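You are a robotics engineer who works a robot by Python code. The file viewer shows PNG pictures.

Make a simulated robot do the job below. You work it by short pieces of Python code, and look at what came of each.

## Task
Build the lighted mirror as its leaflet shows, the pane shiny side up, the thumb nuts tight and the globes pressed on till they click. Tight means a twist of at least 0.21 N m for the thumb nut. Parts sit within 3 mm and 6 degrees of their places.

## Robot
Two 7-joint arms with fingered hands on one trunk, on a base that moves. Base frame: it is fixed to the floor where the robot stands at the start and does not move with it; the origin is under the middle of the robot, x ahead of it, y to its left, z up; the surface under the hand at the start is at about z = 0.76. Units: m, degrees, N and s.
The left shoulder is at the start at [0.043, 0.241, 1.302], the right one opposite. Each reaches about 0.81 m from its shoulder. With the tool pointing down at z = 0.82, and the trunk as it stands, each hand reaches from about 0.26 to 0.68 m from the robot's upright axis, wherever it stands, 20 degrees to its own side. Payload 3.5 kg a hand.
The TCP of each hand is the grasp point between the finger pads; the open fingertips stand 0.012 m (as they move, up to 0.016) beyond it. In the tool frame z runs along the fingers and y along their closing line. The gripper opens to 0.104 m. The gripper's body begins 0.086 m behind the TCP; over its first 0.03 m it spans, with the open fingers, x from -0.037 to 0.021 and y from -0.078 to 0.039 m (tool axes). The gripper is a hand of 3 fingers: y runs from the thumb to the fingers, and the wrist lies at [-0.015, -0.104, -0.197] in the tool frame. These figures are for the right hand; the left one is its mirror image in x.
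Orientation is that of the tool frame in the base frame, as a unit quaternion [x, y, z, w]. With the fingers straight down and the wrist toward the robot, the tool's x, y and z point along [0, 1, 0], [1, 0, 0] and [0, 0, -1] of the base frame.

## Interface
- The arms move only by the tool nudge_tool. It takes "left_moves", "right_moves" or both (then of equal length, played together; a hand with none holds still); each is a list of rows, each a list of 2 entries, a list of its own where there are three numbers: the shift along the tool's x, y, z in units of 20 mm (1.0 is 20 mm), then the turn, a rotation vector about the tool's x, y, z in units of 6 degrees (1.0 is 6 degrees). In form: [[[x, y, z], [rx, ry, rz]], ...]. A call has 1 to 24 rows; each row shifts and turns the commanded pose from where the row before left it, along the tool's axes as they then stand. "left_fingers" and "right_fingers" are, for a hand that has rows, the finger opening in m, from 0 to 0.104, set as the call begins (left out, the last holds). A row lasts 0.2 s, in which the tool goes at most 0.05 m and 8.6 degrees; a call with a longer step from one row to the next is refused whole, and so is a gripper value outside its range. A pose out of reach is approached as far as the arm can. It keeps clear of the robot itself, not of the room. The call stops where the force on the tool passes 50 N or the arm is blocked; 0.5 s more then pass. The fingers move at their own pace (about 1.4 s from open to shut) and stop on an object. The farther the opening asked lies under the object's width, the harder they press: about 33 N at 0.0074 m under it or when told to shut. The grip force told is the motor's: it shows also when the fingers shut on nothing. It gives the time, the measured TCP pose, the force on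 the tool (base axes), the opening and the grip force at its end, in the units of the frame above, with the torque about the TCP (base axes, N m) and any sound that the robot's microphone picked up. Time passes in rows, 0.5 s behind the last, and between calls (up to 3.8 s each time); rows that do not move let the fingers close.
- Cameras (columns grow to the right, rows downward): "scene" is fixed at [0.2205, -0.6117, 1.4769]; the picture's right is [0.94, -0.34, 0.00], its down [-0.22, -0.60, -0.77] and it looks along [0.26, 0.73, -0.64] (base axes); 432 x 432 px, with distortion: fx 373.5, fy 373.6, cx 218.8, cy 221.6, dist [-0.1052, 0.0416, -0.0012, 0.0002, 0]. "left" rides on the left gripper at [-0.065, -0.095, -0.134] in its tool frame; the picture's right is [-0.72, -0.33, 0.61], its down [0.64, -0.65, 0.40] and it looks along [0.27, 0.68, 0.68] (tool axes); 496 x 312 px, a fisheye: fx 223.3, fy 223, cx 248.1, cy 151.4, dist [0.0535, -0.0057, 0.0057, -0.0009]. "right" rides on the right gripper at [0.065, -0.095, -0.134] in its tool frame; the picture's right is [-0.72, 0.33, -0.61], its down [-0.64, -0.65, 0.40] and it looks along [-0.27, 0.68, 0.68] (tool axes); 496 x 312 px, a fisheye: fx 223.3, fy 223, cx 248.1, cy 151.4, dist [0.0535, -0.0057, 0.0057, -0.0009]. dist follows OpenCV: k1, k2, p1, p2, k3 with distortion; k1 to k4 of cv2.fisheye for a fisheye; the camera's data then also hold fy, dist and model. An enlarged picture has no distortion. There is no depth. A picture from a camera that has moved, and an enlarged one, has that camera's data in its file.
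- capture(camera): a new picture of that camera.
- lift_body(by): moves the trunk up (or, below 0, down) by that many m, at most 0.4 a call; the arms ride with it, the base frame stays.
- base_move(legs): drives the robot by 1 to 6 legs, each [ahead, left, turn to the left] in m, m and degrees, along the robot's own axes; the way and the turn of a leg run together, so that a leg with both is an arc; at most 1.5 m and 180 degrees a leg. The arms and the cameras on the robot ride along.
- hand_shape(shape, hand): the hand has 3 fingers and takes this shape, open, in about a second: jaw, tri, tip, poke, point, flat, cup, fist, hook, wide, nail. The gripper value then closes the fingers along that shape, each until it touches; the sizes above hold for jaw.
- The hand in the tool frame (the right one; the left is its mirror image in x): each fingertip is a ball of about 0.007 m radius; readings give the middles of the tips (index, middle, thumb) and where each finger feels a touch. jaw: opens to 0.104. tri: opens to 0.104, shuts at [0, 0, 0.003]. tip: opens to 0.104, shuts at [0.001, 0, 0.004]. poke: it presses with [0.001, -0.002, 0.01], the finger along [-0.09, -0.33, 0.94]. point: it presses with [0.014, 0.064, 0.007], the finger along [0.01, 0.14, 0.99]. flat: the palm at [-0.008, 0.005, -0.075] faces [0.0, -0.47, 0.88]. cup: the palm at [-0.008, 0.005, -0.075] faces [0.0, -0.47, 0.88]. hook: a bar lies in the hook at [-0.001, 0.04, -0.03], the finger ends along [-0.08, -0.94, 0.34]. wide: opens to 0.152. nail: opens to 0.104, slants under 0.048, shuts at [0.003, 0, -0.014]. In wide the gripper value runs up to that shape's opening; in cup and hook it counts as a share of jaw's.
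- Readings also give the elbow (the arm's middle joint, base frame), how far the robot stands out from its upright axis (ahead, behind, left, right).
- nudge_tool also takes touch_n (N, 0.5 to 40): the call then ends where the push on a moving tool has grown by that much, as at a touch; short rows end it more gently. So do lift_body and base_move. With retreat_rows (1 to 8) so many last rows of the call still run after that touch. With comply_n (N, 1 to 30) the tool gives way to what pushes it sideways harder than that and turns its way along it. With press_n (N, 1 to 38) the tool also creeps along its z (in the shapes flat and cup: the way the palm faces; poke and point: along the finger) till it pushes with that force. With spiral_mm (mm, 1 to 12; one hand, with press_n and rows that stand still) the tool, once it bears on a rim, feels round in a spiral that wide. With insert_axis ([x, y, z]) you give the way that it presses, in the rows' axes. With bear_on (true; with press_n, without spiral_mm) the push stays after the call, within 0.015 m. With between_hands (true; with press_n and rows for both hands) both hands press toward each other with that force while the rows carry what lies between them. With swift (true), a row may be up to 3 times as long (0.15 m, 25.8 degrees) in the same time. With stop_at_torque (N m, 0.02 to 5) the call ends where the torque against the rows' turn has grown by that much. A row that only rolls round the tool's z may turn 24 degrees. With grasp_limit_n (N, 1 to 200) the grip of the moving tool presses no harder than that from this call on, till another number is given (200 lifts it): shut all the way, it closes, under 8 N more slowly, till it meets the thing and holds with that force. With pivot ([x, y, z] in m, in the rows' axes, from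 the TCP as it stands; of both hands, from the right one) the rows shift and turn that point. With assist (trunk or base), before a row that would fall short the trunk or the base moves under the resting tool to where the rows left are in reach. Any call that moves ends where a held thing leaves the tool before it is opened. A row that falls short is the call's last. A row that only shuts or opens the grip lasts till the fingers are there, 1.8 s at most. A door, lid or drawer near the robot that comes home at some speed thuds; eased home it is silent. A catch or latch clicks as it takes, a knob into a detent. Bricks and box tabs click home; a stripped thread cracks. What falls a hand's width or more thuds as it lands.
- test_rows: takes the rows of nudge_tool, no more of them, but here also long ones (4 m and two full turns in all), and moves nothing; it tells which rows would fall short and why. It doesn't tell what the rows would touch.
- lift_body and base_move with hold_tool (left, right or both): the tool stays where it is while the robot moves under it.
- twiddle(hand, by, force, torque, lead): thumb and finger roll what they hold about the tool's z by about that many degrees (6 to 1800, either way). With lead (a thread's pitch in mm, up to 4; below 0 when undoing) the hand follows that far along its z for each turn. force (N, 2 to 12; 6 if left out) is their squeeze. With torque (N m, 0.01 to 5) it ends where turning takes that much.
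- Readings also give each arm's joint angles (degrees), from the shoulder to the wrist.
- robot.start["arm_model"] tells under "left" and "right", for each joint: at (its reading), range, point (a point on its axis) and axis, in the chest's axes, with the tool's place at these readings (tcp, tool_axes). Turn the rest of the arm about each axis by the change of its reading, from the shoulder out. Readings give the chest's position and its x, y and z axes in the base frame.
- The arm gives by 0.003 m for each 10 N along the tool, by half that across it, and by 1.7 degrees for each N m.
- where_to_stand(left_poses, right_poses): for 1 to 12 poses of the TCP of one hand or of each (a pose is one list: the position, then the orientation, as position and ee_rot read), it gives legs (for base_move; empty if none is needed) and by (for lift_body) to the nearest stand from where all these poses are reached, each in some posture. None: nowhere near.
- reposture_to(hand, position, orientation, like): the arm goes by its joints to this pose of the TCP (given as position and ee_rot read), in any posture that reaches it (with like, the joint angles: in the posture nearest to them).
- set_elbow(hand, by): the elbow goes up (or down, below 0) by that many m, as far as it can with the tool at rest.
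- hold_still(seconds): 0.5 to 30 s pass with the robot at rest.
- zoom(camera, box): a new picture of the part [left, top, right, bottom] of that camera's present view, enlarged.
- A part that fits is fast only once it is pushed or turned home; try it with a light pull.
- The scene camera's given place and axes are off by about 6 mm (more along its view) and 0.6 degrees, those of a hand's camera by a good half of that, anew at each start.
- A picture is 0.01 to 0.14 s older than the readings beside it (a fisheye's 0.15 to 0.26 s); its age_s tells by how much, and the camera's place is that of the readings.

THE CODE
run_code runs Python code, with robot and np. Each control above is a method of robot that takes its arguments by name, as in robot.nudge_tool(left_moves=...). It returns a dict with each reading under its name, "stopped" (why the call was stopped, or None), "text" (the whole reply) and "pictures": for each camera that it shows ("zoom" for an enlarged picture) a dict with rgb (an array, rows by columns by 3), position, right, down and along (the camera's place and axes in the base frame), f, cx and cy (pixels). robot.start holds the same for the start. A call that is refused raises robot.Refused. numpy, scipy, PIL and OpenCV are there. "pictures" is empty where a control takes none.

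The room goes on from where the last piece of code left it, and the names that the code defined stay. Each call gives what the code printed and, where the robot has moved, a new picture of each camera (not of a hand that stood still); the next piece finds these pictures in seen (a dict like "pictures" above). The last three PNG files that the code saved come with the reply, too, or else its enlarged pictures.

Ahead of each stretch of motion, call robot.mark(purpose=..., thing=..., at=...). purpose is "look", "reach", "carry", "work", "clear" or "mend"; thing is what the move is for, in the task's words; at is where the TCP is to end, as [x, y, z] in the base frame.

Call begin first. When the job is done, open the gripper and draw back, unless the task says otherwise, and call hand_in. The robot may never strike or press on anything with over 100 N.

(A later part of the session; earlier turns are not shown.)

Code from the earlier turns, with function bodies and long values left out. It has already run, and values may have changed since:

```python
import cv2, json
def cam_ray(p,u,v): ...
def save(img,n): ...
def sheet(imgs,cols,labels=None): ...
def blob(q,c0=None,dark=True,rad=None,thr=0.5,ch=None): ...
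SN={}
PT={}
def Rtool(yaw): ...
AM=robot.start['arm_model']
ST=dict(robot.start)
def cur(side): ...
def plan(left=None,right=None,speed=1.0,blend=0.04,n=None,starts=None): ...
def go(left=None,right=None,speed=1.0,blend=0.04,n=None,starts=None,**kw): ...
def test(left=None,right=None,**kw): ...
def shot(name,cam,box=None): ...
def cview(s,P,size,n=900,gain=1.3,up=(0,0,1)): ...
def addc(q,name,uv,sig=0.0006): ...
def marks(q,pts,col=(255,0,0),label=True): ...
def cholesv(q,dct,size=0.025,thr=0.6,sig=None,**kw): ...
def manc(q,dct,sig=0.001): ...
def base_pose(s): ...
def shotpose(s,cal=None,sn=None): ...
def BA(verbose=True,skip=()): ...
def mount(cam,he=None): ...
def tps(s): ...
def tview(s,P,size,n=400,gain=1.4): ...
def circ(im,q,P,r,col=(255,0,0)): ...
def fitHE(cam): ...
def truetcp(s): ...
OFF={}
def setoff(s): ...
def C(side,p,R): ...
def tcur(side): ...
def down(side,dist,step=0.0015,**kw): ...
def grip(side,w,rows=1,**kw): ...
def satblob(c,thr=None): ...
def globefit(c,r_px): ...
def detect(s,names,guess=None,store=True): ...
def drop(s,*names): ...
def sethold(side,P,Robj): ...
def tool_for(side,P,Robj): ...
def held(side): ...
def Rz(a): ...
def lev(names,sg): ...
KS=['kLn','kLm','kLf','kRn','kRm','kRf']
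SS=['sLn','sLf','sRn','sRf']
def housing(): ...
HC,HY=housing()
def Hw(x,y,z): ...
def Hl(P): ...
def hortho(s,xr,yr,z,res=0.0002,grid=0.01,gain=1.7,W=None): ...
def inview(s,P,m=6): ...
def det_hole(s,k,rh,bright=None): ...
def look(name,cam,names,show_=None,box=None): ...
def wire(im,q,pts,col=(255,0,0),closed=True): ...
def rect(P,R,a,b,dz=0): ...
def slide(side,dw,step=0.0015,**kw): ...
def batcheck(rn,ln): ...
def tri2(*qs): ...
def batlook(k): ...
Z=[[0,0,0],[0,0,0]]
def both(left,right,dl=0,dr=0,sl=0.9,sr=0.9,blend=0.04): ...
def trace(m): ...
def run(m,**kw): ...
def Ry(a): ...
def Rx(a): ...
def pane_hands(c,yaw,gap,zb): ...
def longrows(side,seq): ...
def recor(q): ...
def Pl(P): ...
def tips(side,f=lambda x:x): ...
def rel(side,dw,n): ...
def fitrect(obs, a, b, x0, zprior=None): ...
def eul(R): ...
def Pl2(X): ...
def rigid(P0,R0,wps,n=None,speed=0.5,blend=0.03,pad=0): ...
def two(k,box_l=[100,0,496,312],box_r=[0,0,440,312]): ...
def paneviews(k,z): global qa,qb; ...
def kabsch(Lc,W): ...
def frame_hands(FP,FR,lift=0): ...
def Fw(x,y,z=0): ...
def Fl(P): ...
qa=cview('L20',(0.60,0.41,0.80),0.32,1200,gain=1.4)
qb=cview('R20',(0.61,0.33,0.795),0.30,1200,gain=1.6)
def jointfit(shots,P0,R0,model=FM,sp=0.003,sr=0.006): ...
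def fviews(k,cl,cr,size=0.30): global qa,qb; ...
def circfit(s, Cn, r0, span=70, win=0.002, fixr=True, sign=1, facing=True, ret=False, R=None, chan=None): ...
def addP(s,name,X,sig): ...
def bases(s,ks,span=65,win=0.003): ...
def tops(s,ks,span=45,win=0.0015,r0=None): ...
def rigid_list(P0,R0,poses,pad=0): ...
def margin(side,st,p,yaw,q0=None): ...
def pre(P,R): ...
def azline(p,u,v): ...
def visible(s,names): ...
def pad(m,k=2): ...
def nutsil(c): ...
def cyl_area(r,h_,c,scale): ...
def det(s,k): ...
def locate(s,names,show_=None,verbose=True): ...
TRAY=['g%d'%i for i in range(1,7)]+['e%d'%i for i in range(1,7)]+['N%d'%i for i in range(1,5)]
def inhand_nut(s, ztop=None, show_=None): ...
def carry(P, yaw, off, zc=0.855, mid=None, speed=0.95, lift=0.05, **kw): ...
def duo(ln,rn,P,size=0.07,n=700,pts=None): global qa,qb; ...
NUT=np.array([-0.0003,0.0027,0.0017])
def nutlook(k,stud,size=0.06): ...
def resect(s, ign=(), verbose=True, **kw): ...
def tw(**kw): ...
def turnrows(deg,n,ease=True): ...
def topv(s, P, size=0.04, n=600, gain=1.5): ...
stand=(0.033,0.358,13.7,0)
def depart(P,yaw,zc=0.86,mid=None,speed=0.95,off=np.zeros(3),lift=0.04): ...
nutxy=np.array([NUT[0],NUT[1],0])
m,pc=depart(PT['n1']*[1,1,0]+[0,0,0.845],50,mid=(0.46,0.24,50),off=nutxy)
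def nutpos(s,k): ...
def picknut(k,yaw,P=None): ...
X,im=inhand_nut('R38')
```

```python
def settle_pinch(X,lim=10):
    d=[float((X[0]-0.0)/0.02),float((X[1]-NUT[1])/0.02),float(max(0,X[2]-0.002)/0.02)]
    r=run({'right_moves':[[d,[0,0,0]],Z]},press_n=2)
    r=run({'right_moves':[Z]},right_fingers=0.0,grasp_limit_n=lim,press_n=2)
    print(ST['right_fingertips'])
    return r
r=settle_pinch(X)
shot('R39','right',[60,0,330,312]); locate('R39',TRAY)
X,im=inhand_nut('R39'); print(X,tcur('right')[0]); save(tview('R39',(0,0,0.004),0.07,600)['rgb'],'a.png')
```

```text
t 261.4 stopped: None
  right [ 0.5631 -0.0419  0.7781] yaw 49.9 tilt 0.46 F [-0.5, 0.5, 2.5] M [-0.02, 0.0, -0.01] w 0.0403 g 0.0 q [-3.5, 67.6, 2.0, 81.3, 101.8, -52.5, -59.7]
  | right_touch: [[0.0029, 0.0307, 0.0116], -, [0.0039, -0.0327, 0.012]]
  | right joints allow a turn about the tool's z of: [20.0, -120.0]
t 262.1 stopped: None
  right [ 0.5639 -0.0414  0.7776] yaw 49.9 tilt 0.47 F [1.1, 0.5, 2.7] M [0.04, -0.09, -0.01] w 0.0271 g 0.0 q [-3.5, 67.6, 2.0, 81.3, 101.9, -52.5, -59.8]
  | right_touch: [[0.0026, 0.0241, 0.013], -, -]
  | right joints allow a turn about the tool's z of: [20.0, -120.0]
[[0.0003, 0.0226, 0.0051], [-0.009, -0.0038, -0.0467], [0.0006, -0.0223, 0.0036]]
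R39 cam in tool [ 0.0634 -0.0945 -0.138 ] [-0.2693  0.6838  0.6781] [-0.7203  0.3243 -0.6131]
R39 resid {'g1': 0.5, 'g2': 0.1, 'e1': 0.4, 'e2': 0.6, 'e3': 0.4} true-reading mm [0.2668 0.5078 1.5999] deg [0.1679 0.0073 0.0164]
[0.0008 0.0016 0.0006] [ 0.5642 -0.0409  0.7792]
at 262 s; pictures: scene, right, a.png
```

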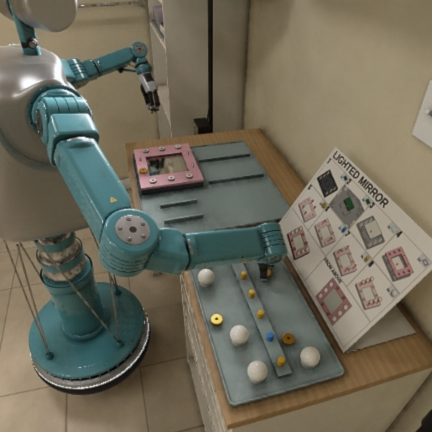

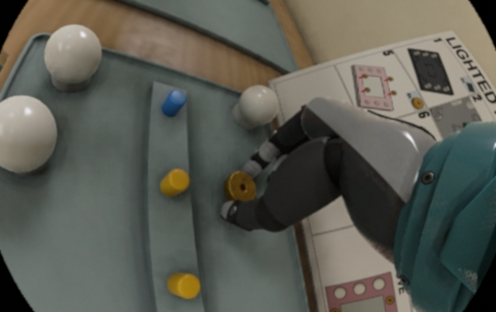

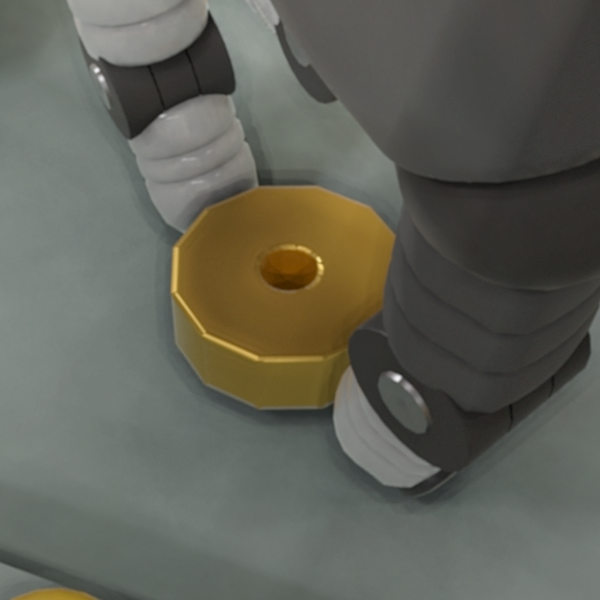

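```python
r=run({'right_moves':[Z]}); print(ST['right_fingertips'])
if ST['right_gripper_force']>7 and ST['right_grip_width']>0.018:
    shot('R40','right',[150,100,330,260]); SN['R40']=SN['R39'].copy()
    X,im=inhand_nut('R40',ztop=0.0008); print(X)
    OFF['right']=(np.array([0.0006,-0.0003,0.001]),np.eye(3))
    m=carry(PT['sLf']+[0,0,0.0185],90,X,zc=0.86,mid=(0.49,0.24,70))
    print(len(m['right_moves']),robot.test_rows(**m)['text'][:200])
    robot.mark(purpose='carry',thing='thumb nut',at=list(map(float,PT['sLf']+[0,0,0.004])))
    r=run(m)
    shot('L41','left',[100,0,400,200]); SN['L41']=SN['L29'].copy(); locate('L41',KS)
    shot('R41','right',[0,0,400,312]); locate('R41',KS)
    duo('L41','R41',PT['sLf']+[0,0,0.006],0.07,pts={'s':PT['sLf'],'h':PT['sLf']+[0,0,0.0185]})
```

```text
t 263.0 stopped: None
  right [ 0.5638 -0.0415  0.7774] yaw 49.9 tilt 0.47 F [0.7, 1.5, 1.5] M [0.06, -0.06, 0.0] w 0.0193 g 9.7 q [-3.5, 67.6, 2.1, 81.3, 101.9, -52.5, -59.8]
  | left_mean force: [-0.22, -0.22, 0.13]
  | right_mean force: [1.08, 1.1, 3.15]
  | right_touch: [[0.0003, 0.0149, 0.0061], -, [0.0003, -0.0118, 0.0025]]
  | right joints allow a turn about the tool's z of: [20.0, -120.0]
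[[-0.0001, 0.0181, 0.0035], [-0.0079, -0.0035, -0.0501], [-0.001, -0.0169, 0.0025]]
R40 cam in tool [ 0.0634 -0.0946 -0.1379] [-0.2693  0.6832  0.6788] [-0.7205  0.3247 -0.6127]
[0.0009 0.0019 0.0008]
20 every row is in reach
right fingertips at the last pose, as now bent (base frame): [[0.536, 0.594, 0.822], [0.544, 0.573, 0.877], [0.536, 0.558, 0.823]]
t 267.2 stopped: None
  right [0.5372 0.5751 0.8258] yaw 90.1 tilt 0.47 F [-0.4, 0.1, -0.3] M [-0.02, 0.01, -0.01] w 0.0172 g 10.6 q [63.3, -1.1, -55.8, 61.8, 60.5, -65.5, -30.6]
  | left_mean force: [-0.12, 0.18, 0.23]
  | right_mean force: [0.03, 0.0, -0.45]
  | right_touch: [[0.0001, 0.0128, 0.0047], -, [0.0002, -0.0129, 0.0021]]
  | right joints allow a turn about the tool's z of: [110.0, -30.0]
L41 cam in tool [-0.0656 -0.0965 -0.1334] [0.27   0.6833 0.6784] [-0.7189 -0.3256  0.6141]
L41 resid {'kLn': 0.1, 'kLm': 0.1, 'kLf': 0.0, 'kRn': 0.5, 'kRm': 0.5, 'kRf': 0.1} true-reading mm [0.9852 1.8074 1.2327] deg [ 0.2631 -0.0164  0.0793]
R41 cam in tool [ 0.0646 -0.0962 -0.1365] [-0.2704  0.6839  0.6776] [-0.719   0.3247 -0.6145]
R41 resid {'kRm': 0.1, 'kLn': 0.1, 'kLm': 0.1, 'kLf': 0.1} true-reading mm [ 1.2666 -1.4893  0.6078] deg [-0.1312 -0.0691 -0.0457]
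at 267 s; pictures: scene, right, a.png
```

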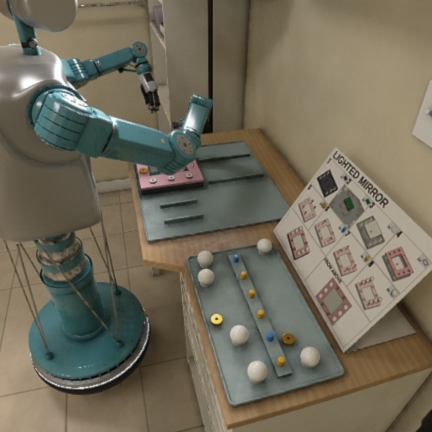

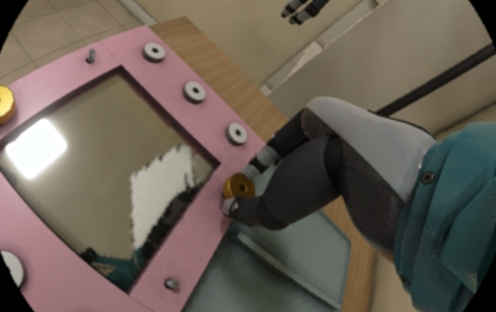

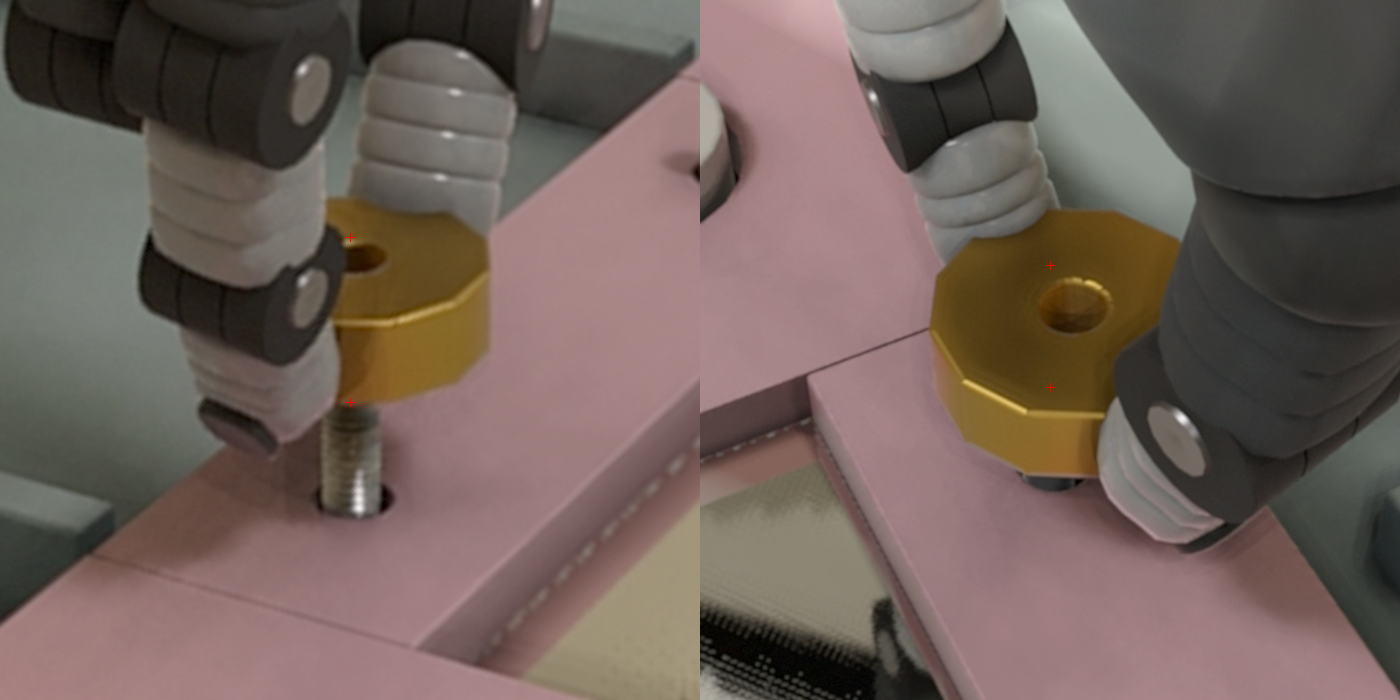

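```python
Pn,e=tri2((qa,(357,257)),(qb,(375,305))); print(Pn-PT['sLf'],e)
p,R=tcur('right'); print(R.T@(Pn-p))
```

```text
[ 0.0008 -0.003   0.0149] 0.00026256083557303585
[0.     0.0013 0.0006]
at 267 s; pictures: none, as the robot has not moved
```

```python
r=run({'right_moves':rel('right',[-0.0008,0.003,0],2)+[Z]})
shot('L42','left',[100,0,400,200]); SN['L42']=SN['L41'].copy()
shot('R42','right',[0,0,400,312]); locate('R42',KS)
def nut_over(ln,rn,stud,guess):
    out=[]
    p,R=tcur('right'); G=p+R@guess
    qs=[]
    for s in (ln,rn):
        q=cview(s,G,0.016,200,gain=1.4); qs.append(q)
    return qs
p,R=tcur('right'); print(p+R@np.array([0,0.0013,0.0006])-PT['sLf'])
duo('L42','R42',PT['sLf']+[0,0,0.006],0.07,pts={'s':PT['sLf'],'h':PT['sLf']+[0,0,0.015]})
```

```text
t 268.0 stopped: None
  right [0.5361 0.5782 0.8247] yaw 90.0 tilt 0.47 F [-1.2, 1.0, 0.2] M [0.03, -0.03, 0.04] w 0.0172 g 10.0 q [64.3, -1.3, -57.8, 61.0, 61.9, -64.2, -30.0]
  | right_touch: [[-0.0003, 0.012, 0.005], -, [0.0, -0.0133, 0.0041]]
  | right joints allow a turn about the tool's z of: [110.0, -30.0]
L42 cam in tool [-0.0656 -0.0965 -0.1334] [0.2699 0.6833 0.6784] [-0.719  -0.3257  0.614 ]
R42 cam in tool [ 0.0633 -0.0951 -0.1374] [-0.269   0.6839  0.6782] [-0.7185  0.3264 -0.6141]
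R42 resid {'kLn': 0.2, 'kLm': 0.1, 'kLf': 0.1} true-reading mm [ 1.3216 -1.0839  2.1891] deg [-0.2107 -0.1156  0.0038]
[-0.0002  0.0005  0.0155]
at 268 s; pictures: scene, right, a.png
```

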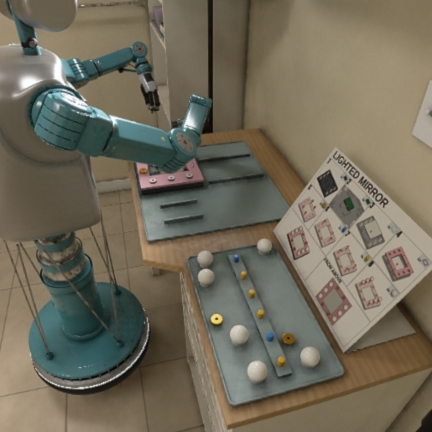

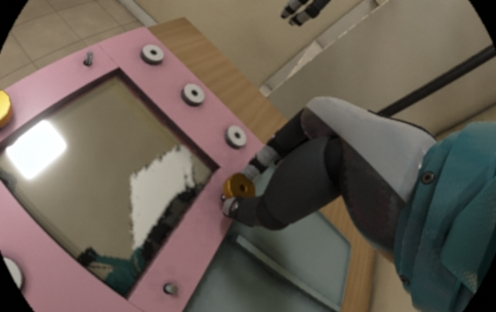

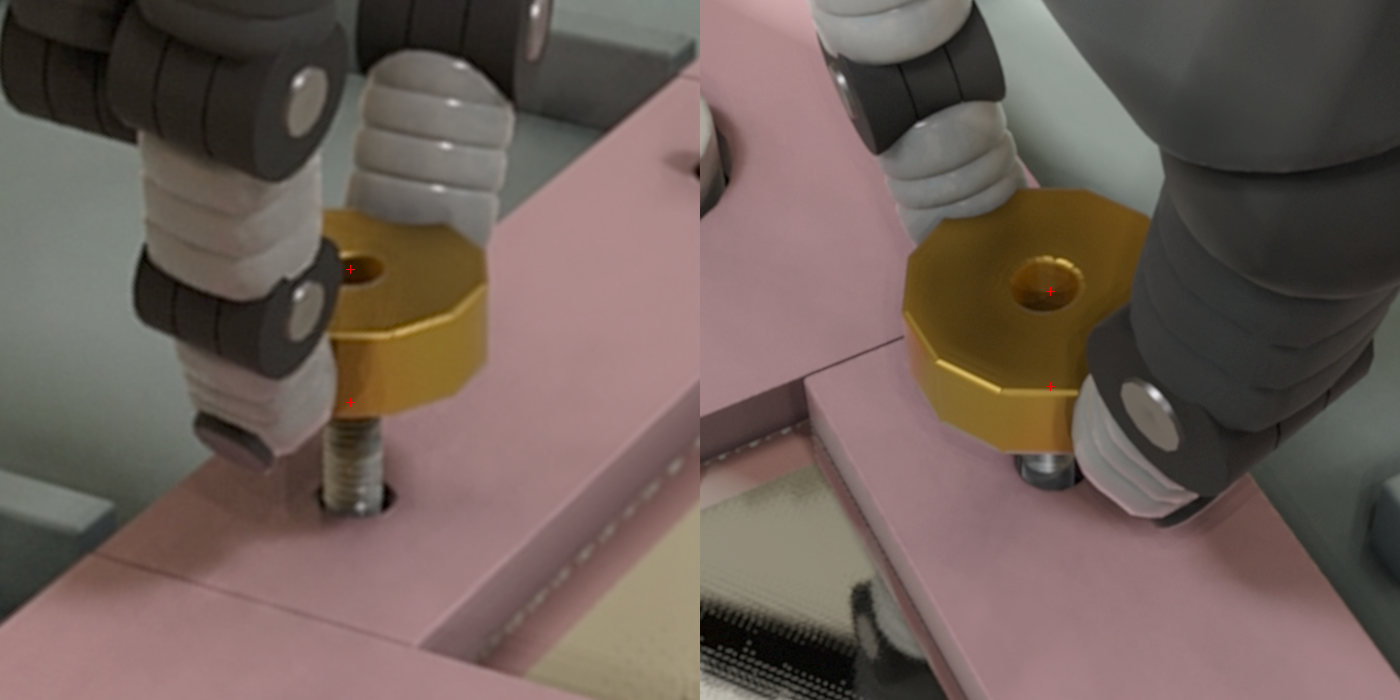

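```python
r=run({'right_moves':[Z]*9},press_n=3)
def look2(k,P,size=0.07,pts=None):
    shot('L%d'%k,'left',[100,0,400,200]); SN['L%d'%k]=SN['L41'].copy()
    shot('R%d'%k,'right',[0,0,400,312]); locate('R%d'%k,KS)
    duo('L%d'%k,'R%d'%k,P,size,pts=pts)
look2(43,PT['sLf'],0.07,{'s':PT['sLf'],'h':PT['sLf']+[0,0,0.0045]})
```

```text
t 270.1 stopped: None
  right [0.536  0.5782 0.8159] yaw 90.0 tilt 0.36 F [-0.8, -1.0, 1.4] M [0.03, 0.03, -0.02] w 0.0172 g 9.6 q [63.6, -1.5, -57.8, 59.8, 61.8, -63.1, -31.2]
  | left_mean force: [-0.08, 0.25, -0.02]
  | right_mean force: [-0.22, -0.21, -0.33]
  | right_touch: [[0.0004, 0.0121, 0.0052], -, [0.0007, -0.0137, 0.0025]]
  | right joints allow a turn about the tool's z of: [110.0, -20.0]
L43 cam in tool [-0.0653 -0.0966 -0.1335] [0.2686 0.6831 0.6791] [-0.72   -0.3259  0.6127]
R43 cam in tool [ 0.0632 -0.0947 -0.1376] [-0.2693  0.6827  0.6793] [-0.719   0.3268 -0.6134]
R43 resid {'kLn': 0.1, 'kLm': 0.1, 'kLf': 0.0} true-reading mm [ 1.4435 -1.3921  1.439 ] deg [-0.3183 -0.0311 -0.0923]
at 270 s; pictures: scene, right, a.png
```

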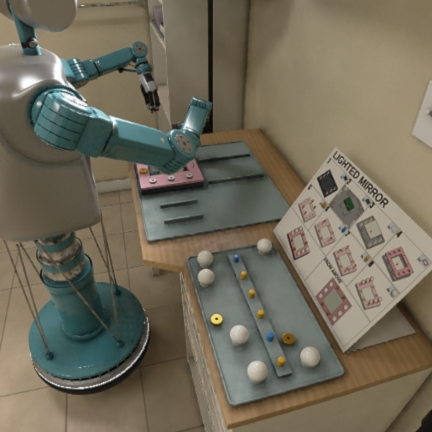

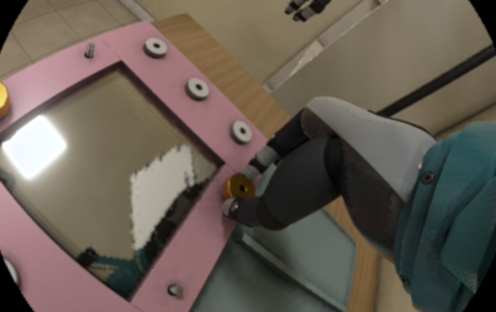

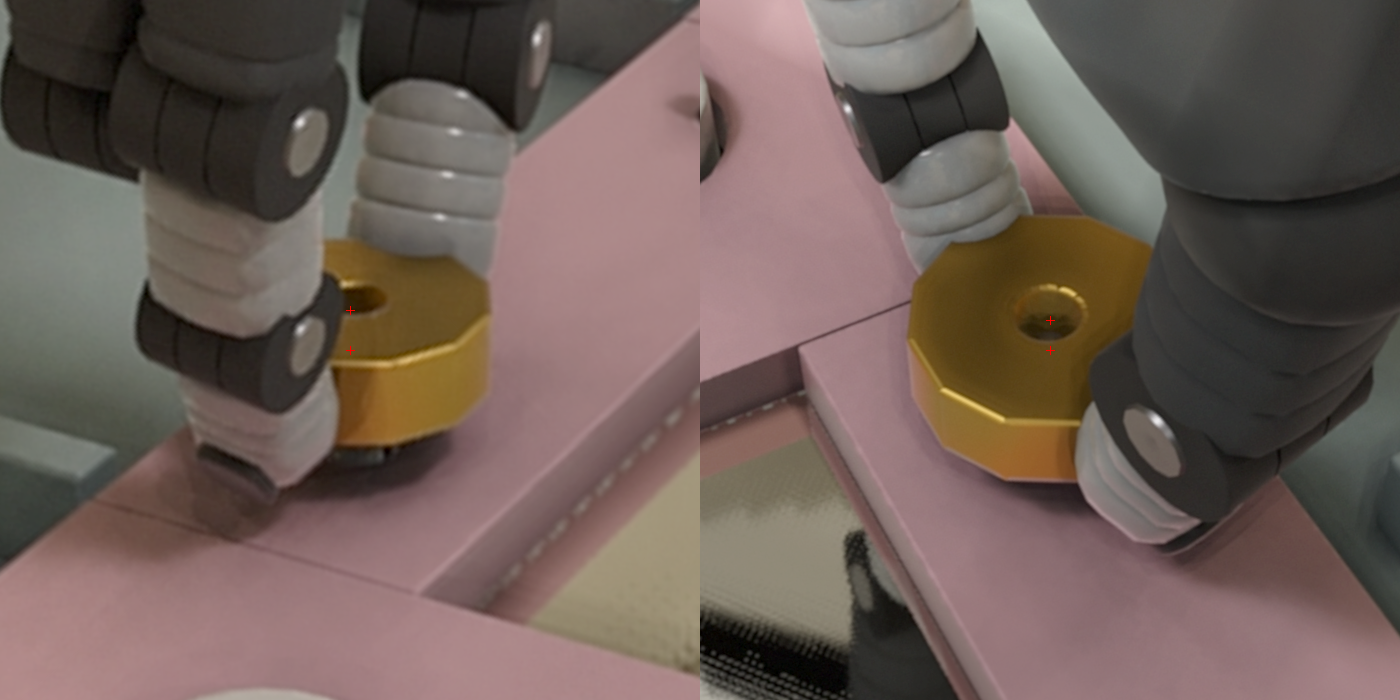

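```python
robot.mark(purpose='work',thing='thumb nut',at=[0.536,0.578,0.812])
r=run({'right_moves':[Z]*4},press_n=3)
z0=cur('right')[0][2]
r=tw(by=720,force=8,lead=1.0)
print(r['text'][:200]); print(r.get('fingers rolled'),r.get('strokes'),r['stopped'])
look2(44,PT['sLf'],0.07,{'s':PT['sLf'],'h':PT['sLf']+[0,0,0.0015]})
```

```text
t 271.1 stopped: None
  right [0.5359 0.5782 0.8155] yaw 90.0 tilt 0.36 F [0.8, -0.9, 3.4] M [0.02, -0.01, 0.01] w 0.0172 g 9.6 q [63.5, -1.5, -57.8, 59.8, 61.8, -63.0, -31.3]
  | left_mean force: [0.22, 0.37, -0.28]
  | right_mean force: [-0.2, -0.82, 2.22]
  | right_touch: [[-0.0004, 0.0121, 0.0043], -, [0.0011, -0.0144, 0.0035]]
  | right joints allow a turn about the tool's z of: [110.0, -20.0]
t 309.0 stopped: None
  right [0.5356 0.579  0.8122] yaw 89.9 tilt 0.47 F [-0.2, -0.5, -0.3] M [0.02, 0.02, -0.01] w 0.0224 g 0.1 q [63.4, -1.7, -57.9, 59.3, 61.7, -62.8, -31.5]
  | fingers rolled: 719.0
  | strokes: 19
  tips [[0.0069, 0.0194, 0.0052], [-0.0079, -0.003, -0.0522], [-0.0069, -0.0225, 0.003]]
time_s: 309.0
left_position: [0.4596, 0.8504, 0.8826]
left_ee_rot: [0.991, 0.132, 0.0, -0.001]
left_force: [-0.1, 0.5, 0.0]
left_moment: [-0.03, -0.01, 0.01]
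left_grip_width: 0.018
left_gripper_force:
719.0 19 None
L44 cam in tool [-0.0655 -0.0965 -0.1333] [0.2698 0.6834 0.6784] [-0.719  -0.3257  0.614 ]
R44 cam in tool [ 0.0627 -0.0953 -0.1363] [-0.2688  0.684   0.6781] [-0.7172  0.3278 -0.6149]
R44 resid {'kLn': 0.1, 'kLm': 0.2, 'kLf': 0.0} true-reading mm [ 1.8766 -1.5158  1.6483] deg [-0.211  -0.1213  0.0368]
at 309 s; pictures: scene, right, a.png
```

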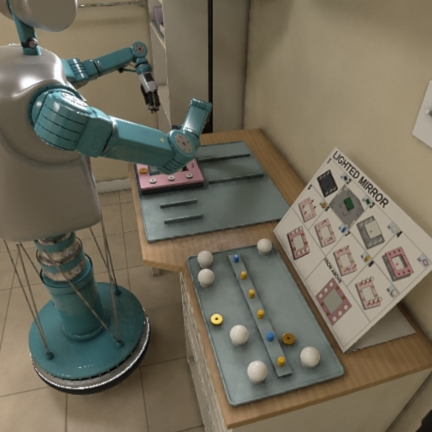

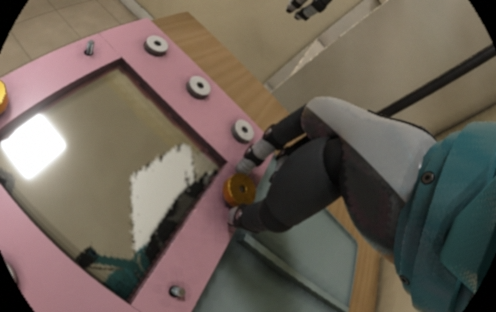

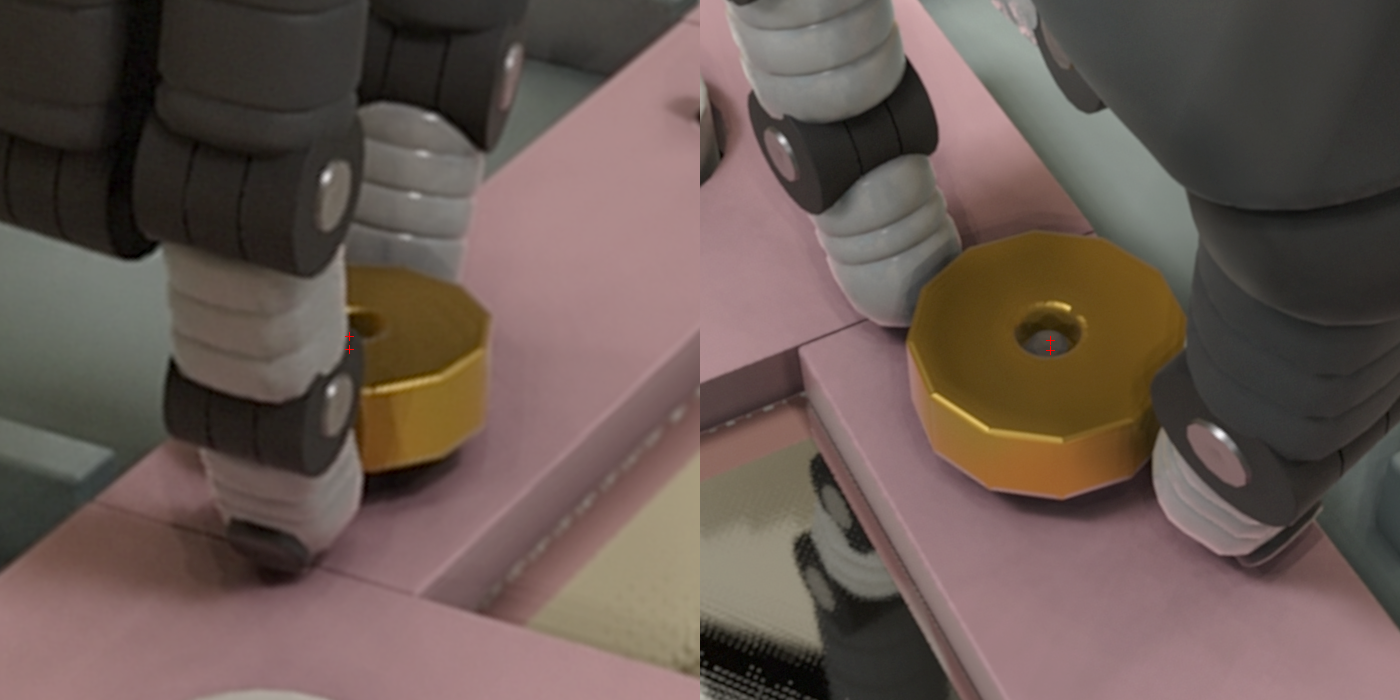

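```python
print(ST['time_s'],cur('right')[0])
Pn,e=tri2((qa,(357,323)),(qb,(351,329))); print(Pn-PT['sLf'],e)
# height from the stud top seen in the hole and from the ray alone
def nutz(s,stud):
    q=cview(s,PT[stud]+[0,0,0.002],0.02,400,gain=1.5)
    return q
for s,uv,q in (('L',(357,323),qa),('R',(351,329),qb)):
    dd=cam_ray(q,*uv); o=q['position']; t=((PT['sLf']-o)[:2]@dd[:2])/(dd[:2]@dd[:2]); print(s,o+t*dd-PT['sLf'])
P=PT['sLf']*[1,1,0]+[0,0,0.8138]
save(sheet([topv('R44',P,n=400),topv('R43',P+[0,0,0.0025],n=400),topv('R36',PT['sRn']*[1,1,0]+[0,0,0.8123],n=400)],3),'a.png')
```

```text
309.0 [0.5356 0.579  0.8122]
[-0.0003 -0.0003  0.0032] 0.0003921096531323248
L [-0.0007 -0.0003  0.003 ]
R [ 0.0001 -0.0001  0.0031]
at 309 s; pictures: a.png
```

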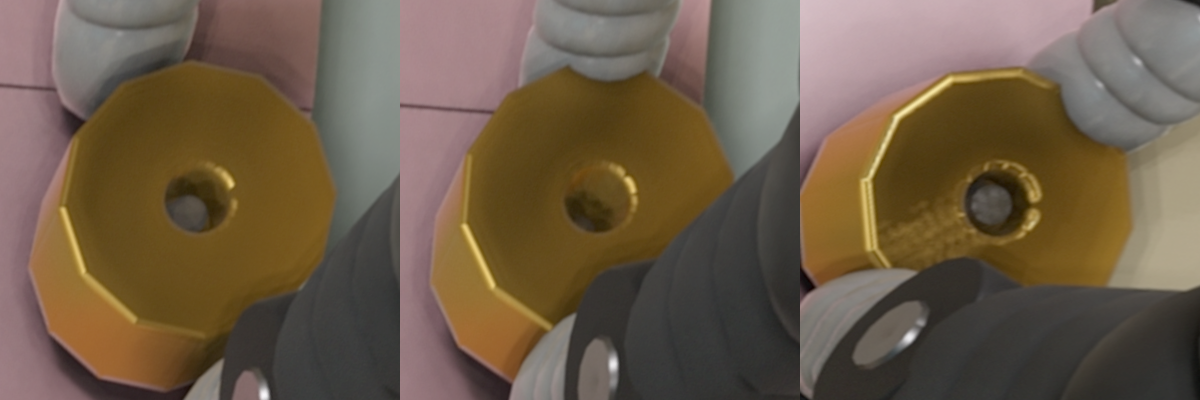

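```python
r=tw(by=680,force=8,lead=0.3)
print(r.get('fingers rolled'),r.get('strokes'),r['stopped'])
look2(45,PT['sLf'],0.07,{'s':PT['sLf'],'h':PT['sLf']+[0,0,0.0015]})
```

```text
t 410.2 stopped: it turns too hard, or the strokes slip, at about 0.39 N m
  right [0.5406 0.5752 0.8062] yaw 43.0 tilt 0.11 F [0.1, 0.1, -0.1] M [-0.01, 0.0, 0.01] w 0.082 g 0.1 q [56.1, -1.3, -61.2, 75.8, 20.8, -69.3, 33.2]
  | left_mean force: [0.01, 0.16, -0.19]
  | right_mean force: [2.38, -0.19, 2.12]
  | fingers rolled: 605.0
  | strokes: 18
  | stopped: it turns too hard, or the strokes slip, at about 0.39 N m
  tips [[-0.0001, 0.047, 0.0041], [-0.009, -0.0043, -0.0478], [0.0, -0.048, 0.0032]]
605.0 18 it turns too hard, or the strokes slip, at about 0.39 N m
L45 cam in tool [-0.0656 -0.0965 -0.1333] [0.2698 0.6834 0.6784] [-0.719  -0.3256  0.614 ]
R45 cam in tool [ 0.0635 -0.0952 -0.1374] [-0.2688  0.6823  0.6799] [-0.7192  0.3274 -0.6129]
R45 resid {'kLn': 0.5, 'kLm': 0.4, 'kLf': 0.6} true-reading mm [-4.4118  5.4046  1.7401] deg [ 0.0493 -0.085   1.0206]
at 410 s; pictures: scene, right, a.png
```

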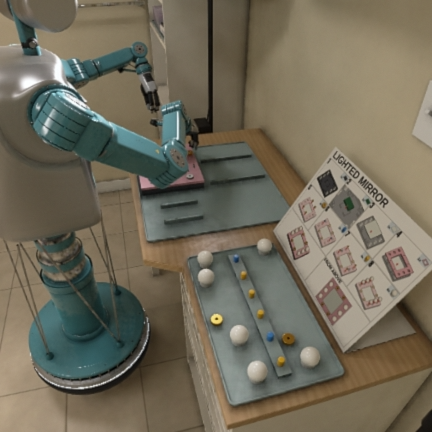

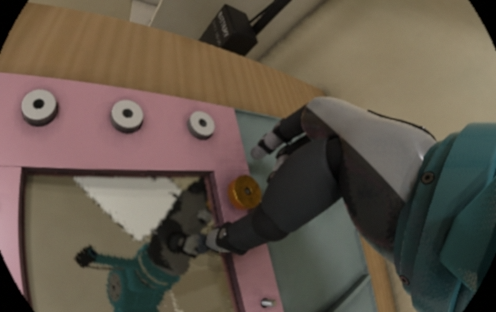

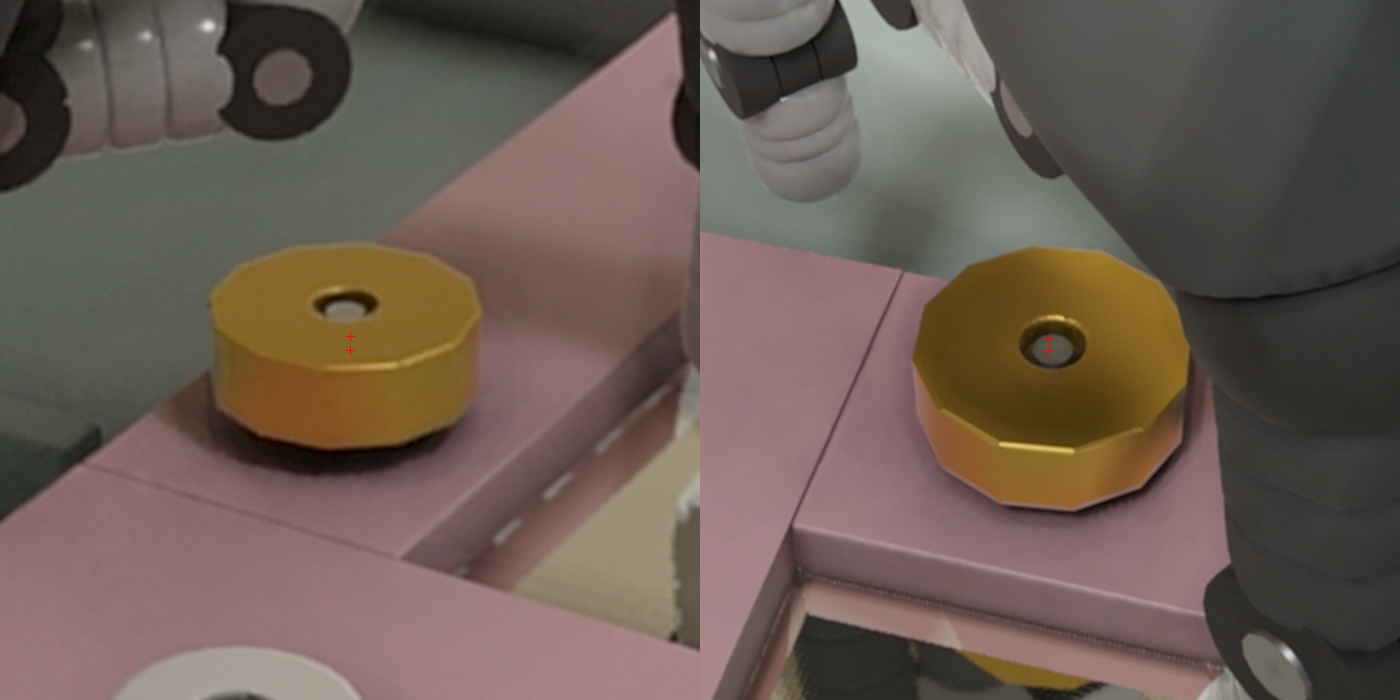

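```python
LOC={k:Hl(PT[k]) for k in KS+SS}
print(LOC)
def sethouse(x,y,yaw):
    global HC,HY
    HC=np.array([x,y,0.8054]); HY=yaw
    for k in LOC: PT[k]=Hw(LOC[k][0],LOC[k][1],PT[k][2])
def rehouse(s,names=None,it=3):
    from scipy.optimize import least_squares
    for i in range(it):
        obs=[];I=[]
        for k in names or KS:
            if not inview(s,PT[k]): continue
            ok,c,uv,h,sg,info=det(s,k)
            im=c['rgb'].copy()
            if h is not None: cv2.polylines(im,[h],True,(0,255,0) if ok else (255,0,0),1)
            I.append(im)
            if ok: obs.append((k,c['position'],cam_ray(c,uv[0],uv[1])))
        def res(x):
            o=[]
            for k,p,d in obs:
                P=np.array([x[0],x[1],0])+Rz(x[2])@np.array([LOC[k][0],LOC[k][1],0])+[0,0,PT[k][2]]
                o+=list(np.cross(P-p,d)*1000)
            return o
        if len(obs)<2: print('few',[o[0] for o in obs]); break
        f=least_squares(res,[HC[0],HC[1],HY]); sethouse(*f.x)
    print(s,[o[0] for o in obs],HC,HY,np.round(np.linalg.norm(np.reshape(f.fun,(-1,3)),axis=1),2) if len(obs)>1 else '')
    return I
HC0,HY0=HC.copy(),HY
sethouse(HC[0]+0.004,HC[1]-0.004,HY-1.0)
I=rehouse('L45'); save(sheet(I,6),'a.png')
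locate('R45',KS)
```

```text
{'kLn': array([-0.0619,  0.1069,  0.8054]), 'kLm': array([-0.    ,  0.1069,  0.8054]), 'kLf': array([0.0619, 0.1068, 0.8054]), 'kRn': array([-0.0619, -0.1069,  0.8053]), 'kRm': array([ 0.0001, -0.1067,  0.8054]), 'kRf': array([ 0.0619, -0.1071,  0.8054]), 'sLn': array([-0.0871,  0.0452,  0.8108]), 'sLf': array([0.0876, 0.045 , 0.8108]), 'sRn': array([-0.0872, -0.0444,  0.8108]), 'sRf': array([ 0.0877, -0.0445,  0.8107])}
L45 ['kLn', 'kLm', 'kLf', 'kRn', 'kRm', 'kRf'] [0.4494 0.5358 0.8054] -5.828186183958365 [0.04 0.03 0.07 0.03 0.13 0.08]
R45 resid {'kLn': 0.1, 'kLm': 0.1, 'kLf': 0.1} true-reading mm [-0.4474 -0.6401  1.7334] deg [-0.165   0.2006  0.0064]
at 410 s; pictures: a.png
```

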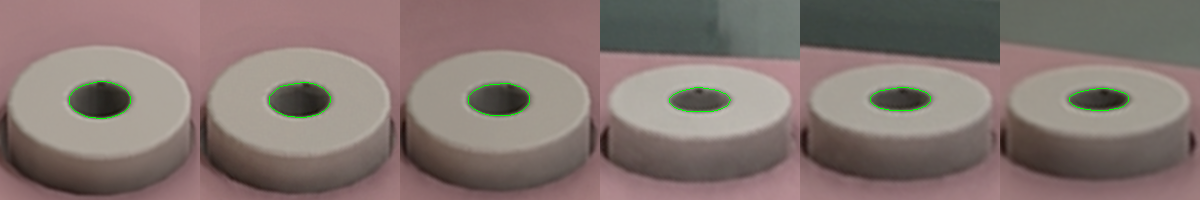

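```python
def nuth(s,stud,zg=0.0015):
    q=cview(s,PT[stud]+[0,0,zg],0.02,400,gain=1.5); return q
q=nuth('R45','sLf'); save(marks(q,{'s':PT['sLf']+[0,0,0.0014]},label=False),'b.png')
def centre_on(stud,yaw,z=0.8137,w=None):
    R=Rtool(yaw); pT=PT[stud]-R@np.array([0,0.002,0]); pT[2]=z
    pc,Rc=C('right',pT,R); p0,R0=cur('right')
    m=pad(plan(right=[((p0[0],p0[1],pc[2]),R0),(pc,Rc)],n=4,blend=0.004),1)
    r=run(m); print('err',tcur('right')[0]-pT); return r
robot.mark(purpose='work',thing='thumb nut',at=list(map(float,PT['sLf']+[0,0,0.003])))
centre_on('sLf',46)
grip('right',0.036,1)
look2(46,PT['sLf'],0.07,{'s':PT['sLf'],'h':PT['sLf']+[0,0,0.0015]})
p,R=tcur('right'); print(R.T@(PT['sLf']+[0,0,0.0014]-p))
```

```text
t 411.4 stopped: None
  right [0.5397 0.5708 0.8128] yaw 46.1 tilt 0.11 F [-0.3, 1.1, -0.6] M [0.01, 0.02, 0.0] w 0.082 g 0.0 q [56.5, 0.1, -60.9, 77.4, 23.4, -69.1, 29.9]
  | right joints allow a turn about the tool's z of: [70.0, -70.0]
err [-0.0005  0.      0.0008]
t 412.9 stopped: None
  right [0.5396 0.5709 0.8128] yaw 46.1 tilt 0.11 F [0.3, 0.4, -1.0] M [-0.03, -0.01, 0.05] w 0.0369 g 0.0 q [56.5, 0.1, -60.9, 77.4, 23.4, -69.0, 29.9]
  | left_mean force: [-0.1, 0.03, 0.25]
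  | right_mean force: [-0.01, 0.12, 0.05]
  | right joints allow a turn about the tool's z of: [70.0, -70.0]
  tips [[0.0, 0.0228, 0.0033], [-0.009, -0.0043, -0.0478], [0.0006, -0.025, 0.0015]]
L46 cam in tool [-0.0654 -0.0966 -0.1333] [0.2698 0.6834 0.6784] [-0.719  -0.3257  0.614 ]
R46 cam in tool [ 0.0634 -0.0943 -0.1361] [-0.2664  0.6846  0.6785] [-0.7204  0.3263 -0.6121]
R46 resid {'kLn': 0.1, 'kLm': 0.1, 'kLf': 0.1} true-reading mm [ 0.9371 -0.5762  0.6972] deg [ 0.0145  0.1401 -0.0233]
[0.0004 0.0014 0.0013]
at 413 s; pictures: scene, right, b.png, a.png
```

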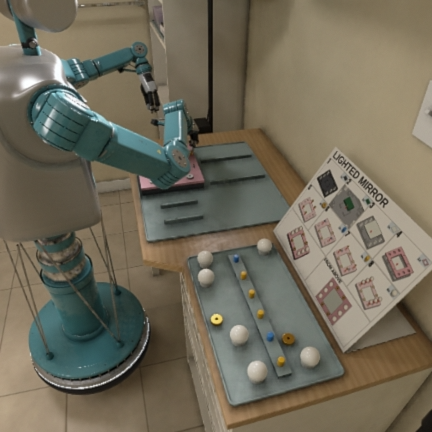

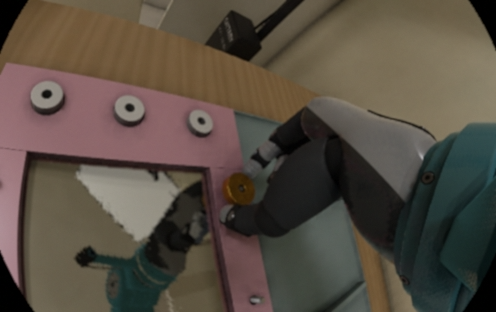

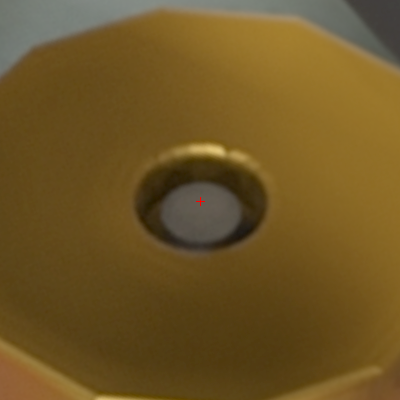

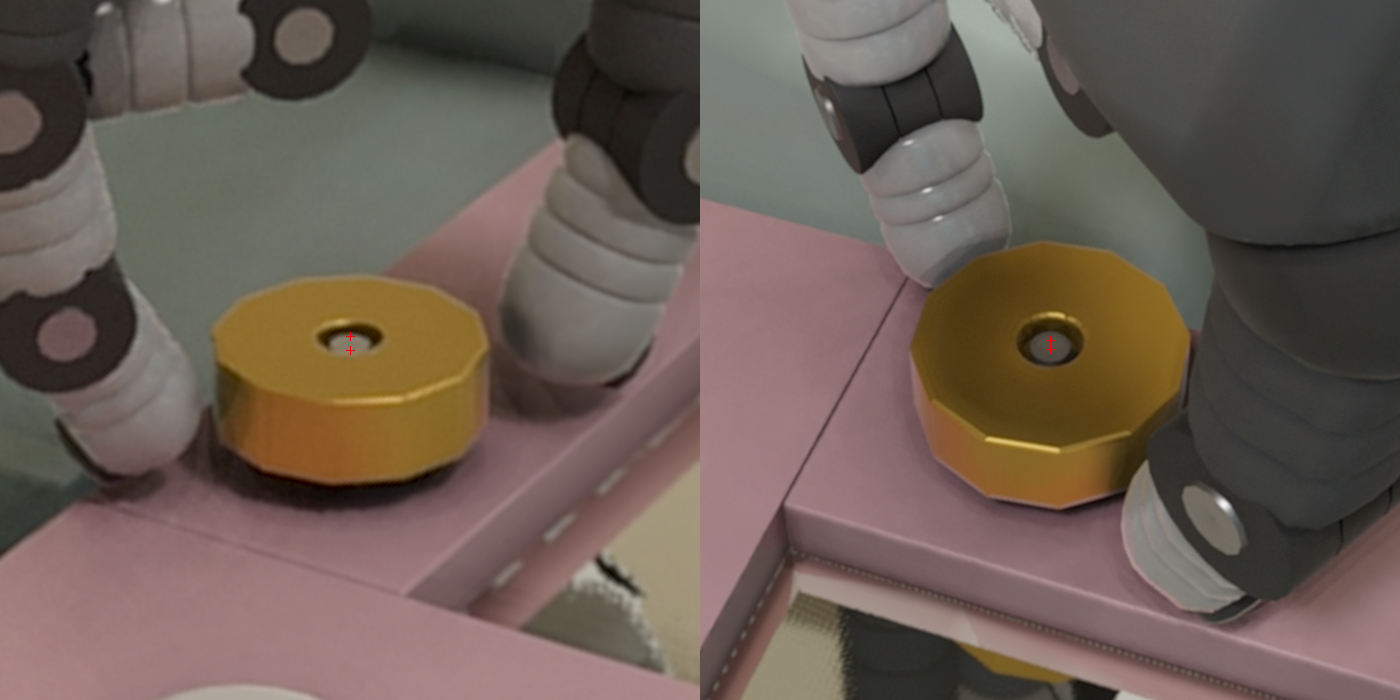

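```python
r=grip('right',0.0,1,grasp_limit_n=22)
r=run({'right_moves':turnrows(36,18,ease=False)},pivot=[0.0,0.002,0.0],stop_at_torque=0.25)
print(r['stopped'],[l for l in r['text'].split('\n') if 'sound' in l or 'heard' in l])
shot('R47','right',[0,0,400,312]); locate('R47',KS)
P=PT['sLf']*[1,1,0]+[0,0,0.8123]
save(sheet([topv(s,P,n=500) for s in ['R46','R47']],2),'a.png')
```

```text
t 414.4 stopped: None
  right [0.5423 0.5698 0.8131] yaw 45.8 tilt 0.11 F [1.8, 0.2, 0.3] M [0.02, -0.03, -0.08] w 0.0198 g 21.8 q [56.5, 0.1, -60.9, 77.3, 23.3, -69.0, 29.9]
  | left_mean force: [-0.08, -0.08, -0.1]
  | right_mean force: [0.62, 0.5, 0.21]
  | right_touch: [[0.001, 0.0112, 0.0038], -, [-0.0006, -0.0144, 0.0034]]
  | right joints allow a turn about the tool's z of: [70.0, -70.0]
  tips [[0.0013, 0.0171, 0.004], [-0.0088, -0.0038, -0.0538], [0.0008, -0.0186, 0.0025]]
t 420.1 stopped: stopped in row 17 (right hand): the held thing left the tool; the commanded pose is now the measured one
  right [0.5384 0.5783 0.8155] yaw 14.8 tilt 0.77 F [1.7, 1.9, -0.2] M [-0.04, 0.01, 0.04] w 0.0099 g 22.3 q [67.8, -4.4, -79.4, 72.6, 20.8, -80.6, 75.3]
  | right joints allow a turn about the tool's z of: [40.0, -100.0]
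  | stopped in row 17 (right hand): the held thing left the tool; the commanded pose is now the measured one
stopped in row 17 (right hand): the held thing left the tool; the commanded pose is now the measured one []
R47 cam in tool [ 0.0624 -0.0936 -0.1367] [-0.2685  0.6837  0.6786] [-0.7202  0.3254 -0.6127]
R47 resid {'kLn': 0.5, 'kLm': 0.6, 'kLf': 0.8} true-reading mm [0.566  8.1477 0.3366] deg [0.4492 0.0432 1.7252]
at 421 s; pictures: scene, right, a.png
```

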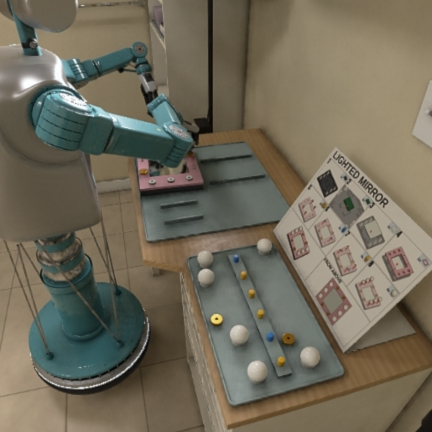

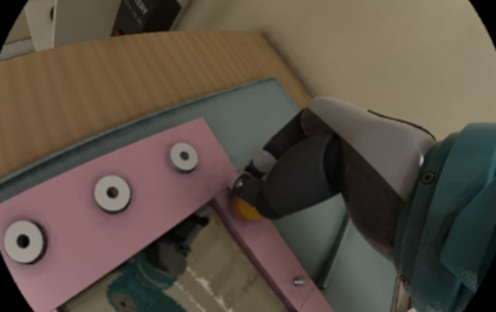

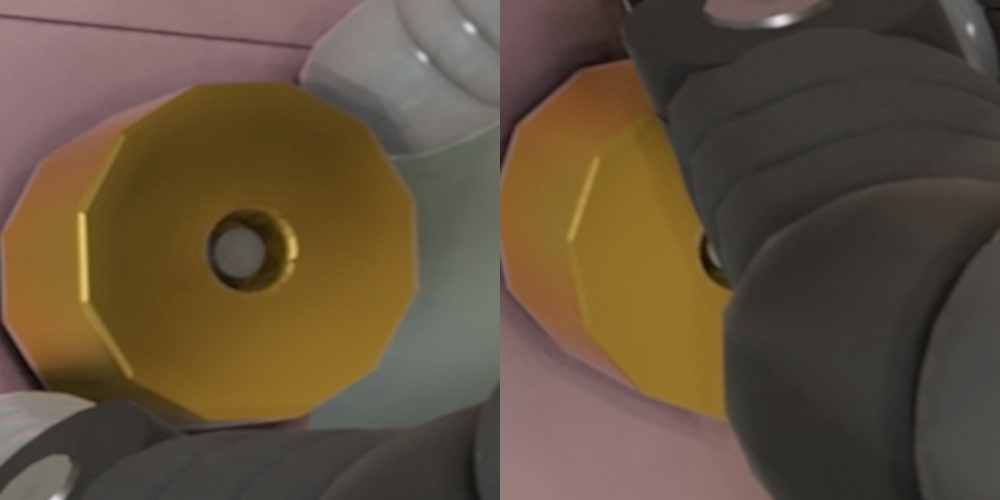

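```python
print(r['text'])
shot('L47','left',[100,0,400,200]); SN['L47']=SN['L41'].copy()
sethouse(HC[0]+0.001,HC[1]-0.005,HY-1.7)
I=rehouse('L47')
locate('R47',KS)
duo('L47','R47',PT['sLf'],0.12,pts={'s':PT['sLf']})
print(PT['sLf'],tcur('right')[0])
```

```text
time_s: 420.1
left_position: [0.4595, 0.8506, 0.8822]
left_ee_rot: [0.991, 0.132, 0.0, -0.001]
left_force: [0.5, -0.2, 0.0]
left_moment: [0.02, 0.02, 0.01]
left_grip_width: 0.018
left_gripper_force: 0.0
left_shape: jaw
left_fingertips: [[-0.0062, 0.0177, 0.0036], [0.0109, 0.0168, 0.0039], [-0.0007, -0.017, 0.0026]]
left_joint angles: [61.3, 45.7, -32.2, 59.7, 90.7, -98.0, -85.2]
left_elbow: [0.187, 0.856, 1.0545]
right_position: [0.5384, 0.5783, 0.8155]
right_ee_rot: [0.61, 0.792, 0.006, -0.003]
right_force: [1.7, 1.9, -0.2]
right_moment: [-0.04, 0.01, 0.04]
right_grip_width: 0.0099
right_gripper_force: 22.3
right_shape: tip
right_fingertips: [[0.0025, 0.0061, 0.0021], [-0.0084, -0.0017, -0.0581], [0.0064, 0.0005, -0.0023]]
right_joint angles: [67.8, -4.4, -79.4, 72.6, 20.8, -80.6, 75.3]
right_elbow: [0.405, 0.257, 1.0176]
right joints allow a turn about the tool's z of: [40.0, -100.0]
trunk travel left (down, up): [-0.265, 0.489]
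robot x, y, heading: [0.0331, 0.3578, 13.7]
stands out: [0.585, 0.24, 0.535, 0.297]
chest position: [0.0901, 0.3722, 1.1722]
chest axes: [[0.9588, 0.2367, -0.1572], [-0.2396, 0.9709, -0.0001], [0.1526, 0.0378, 0.9876]]
stopped in row 17 (right hand): the held thing left the tool; the commanded pose is now the measured one
L47 cam in tool [-0.065  -0.0953 -0.1329] [0.2693 0.6841 0.6778] [-0.7186 -0.3259  0.6144]
L47 ['kLn', 'kLm', 'kLf', 'kRn', 'kRm', 'kRf'] [0.4489 0.5293 0.8054] -7.706142368955512 [0.04 0.03 0.04 0.1  0.11 0.08]
R47 resid {'kLn': 0.1, 'kLm': 0.4, 'kLf': 0.3} true-reading mm [ 1.8138 -1.0388  0.5136] deg [ 0.094   0.244  -0.0388]
[0.5418 0.5621 0.8108] [0.5402 0.5773 0.816 ]
at 421 s; pictures: a.png
```

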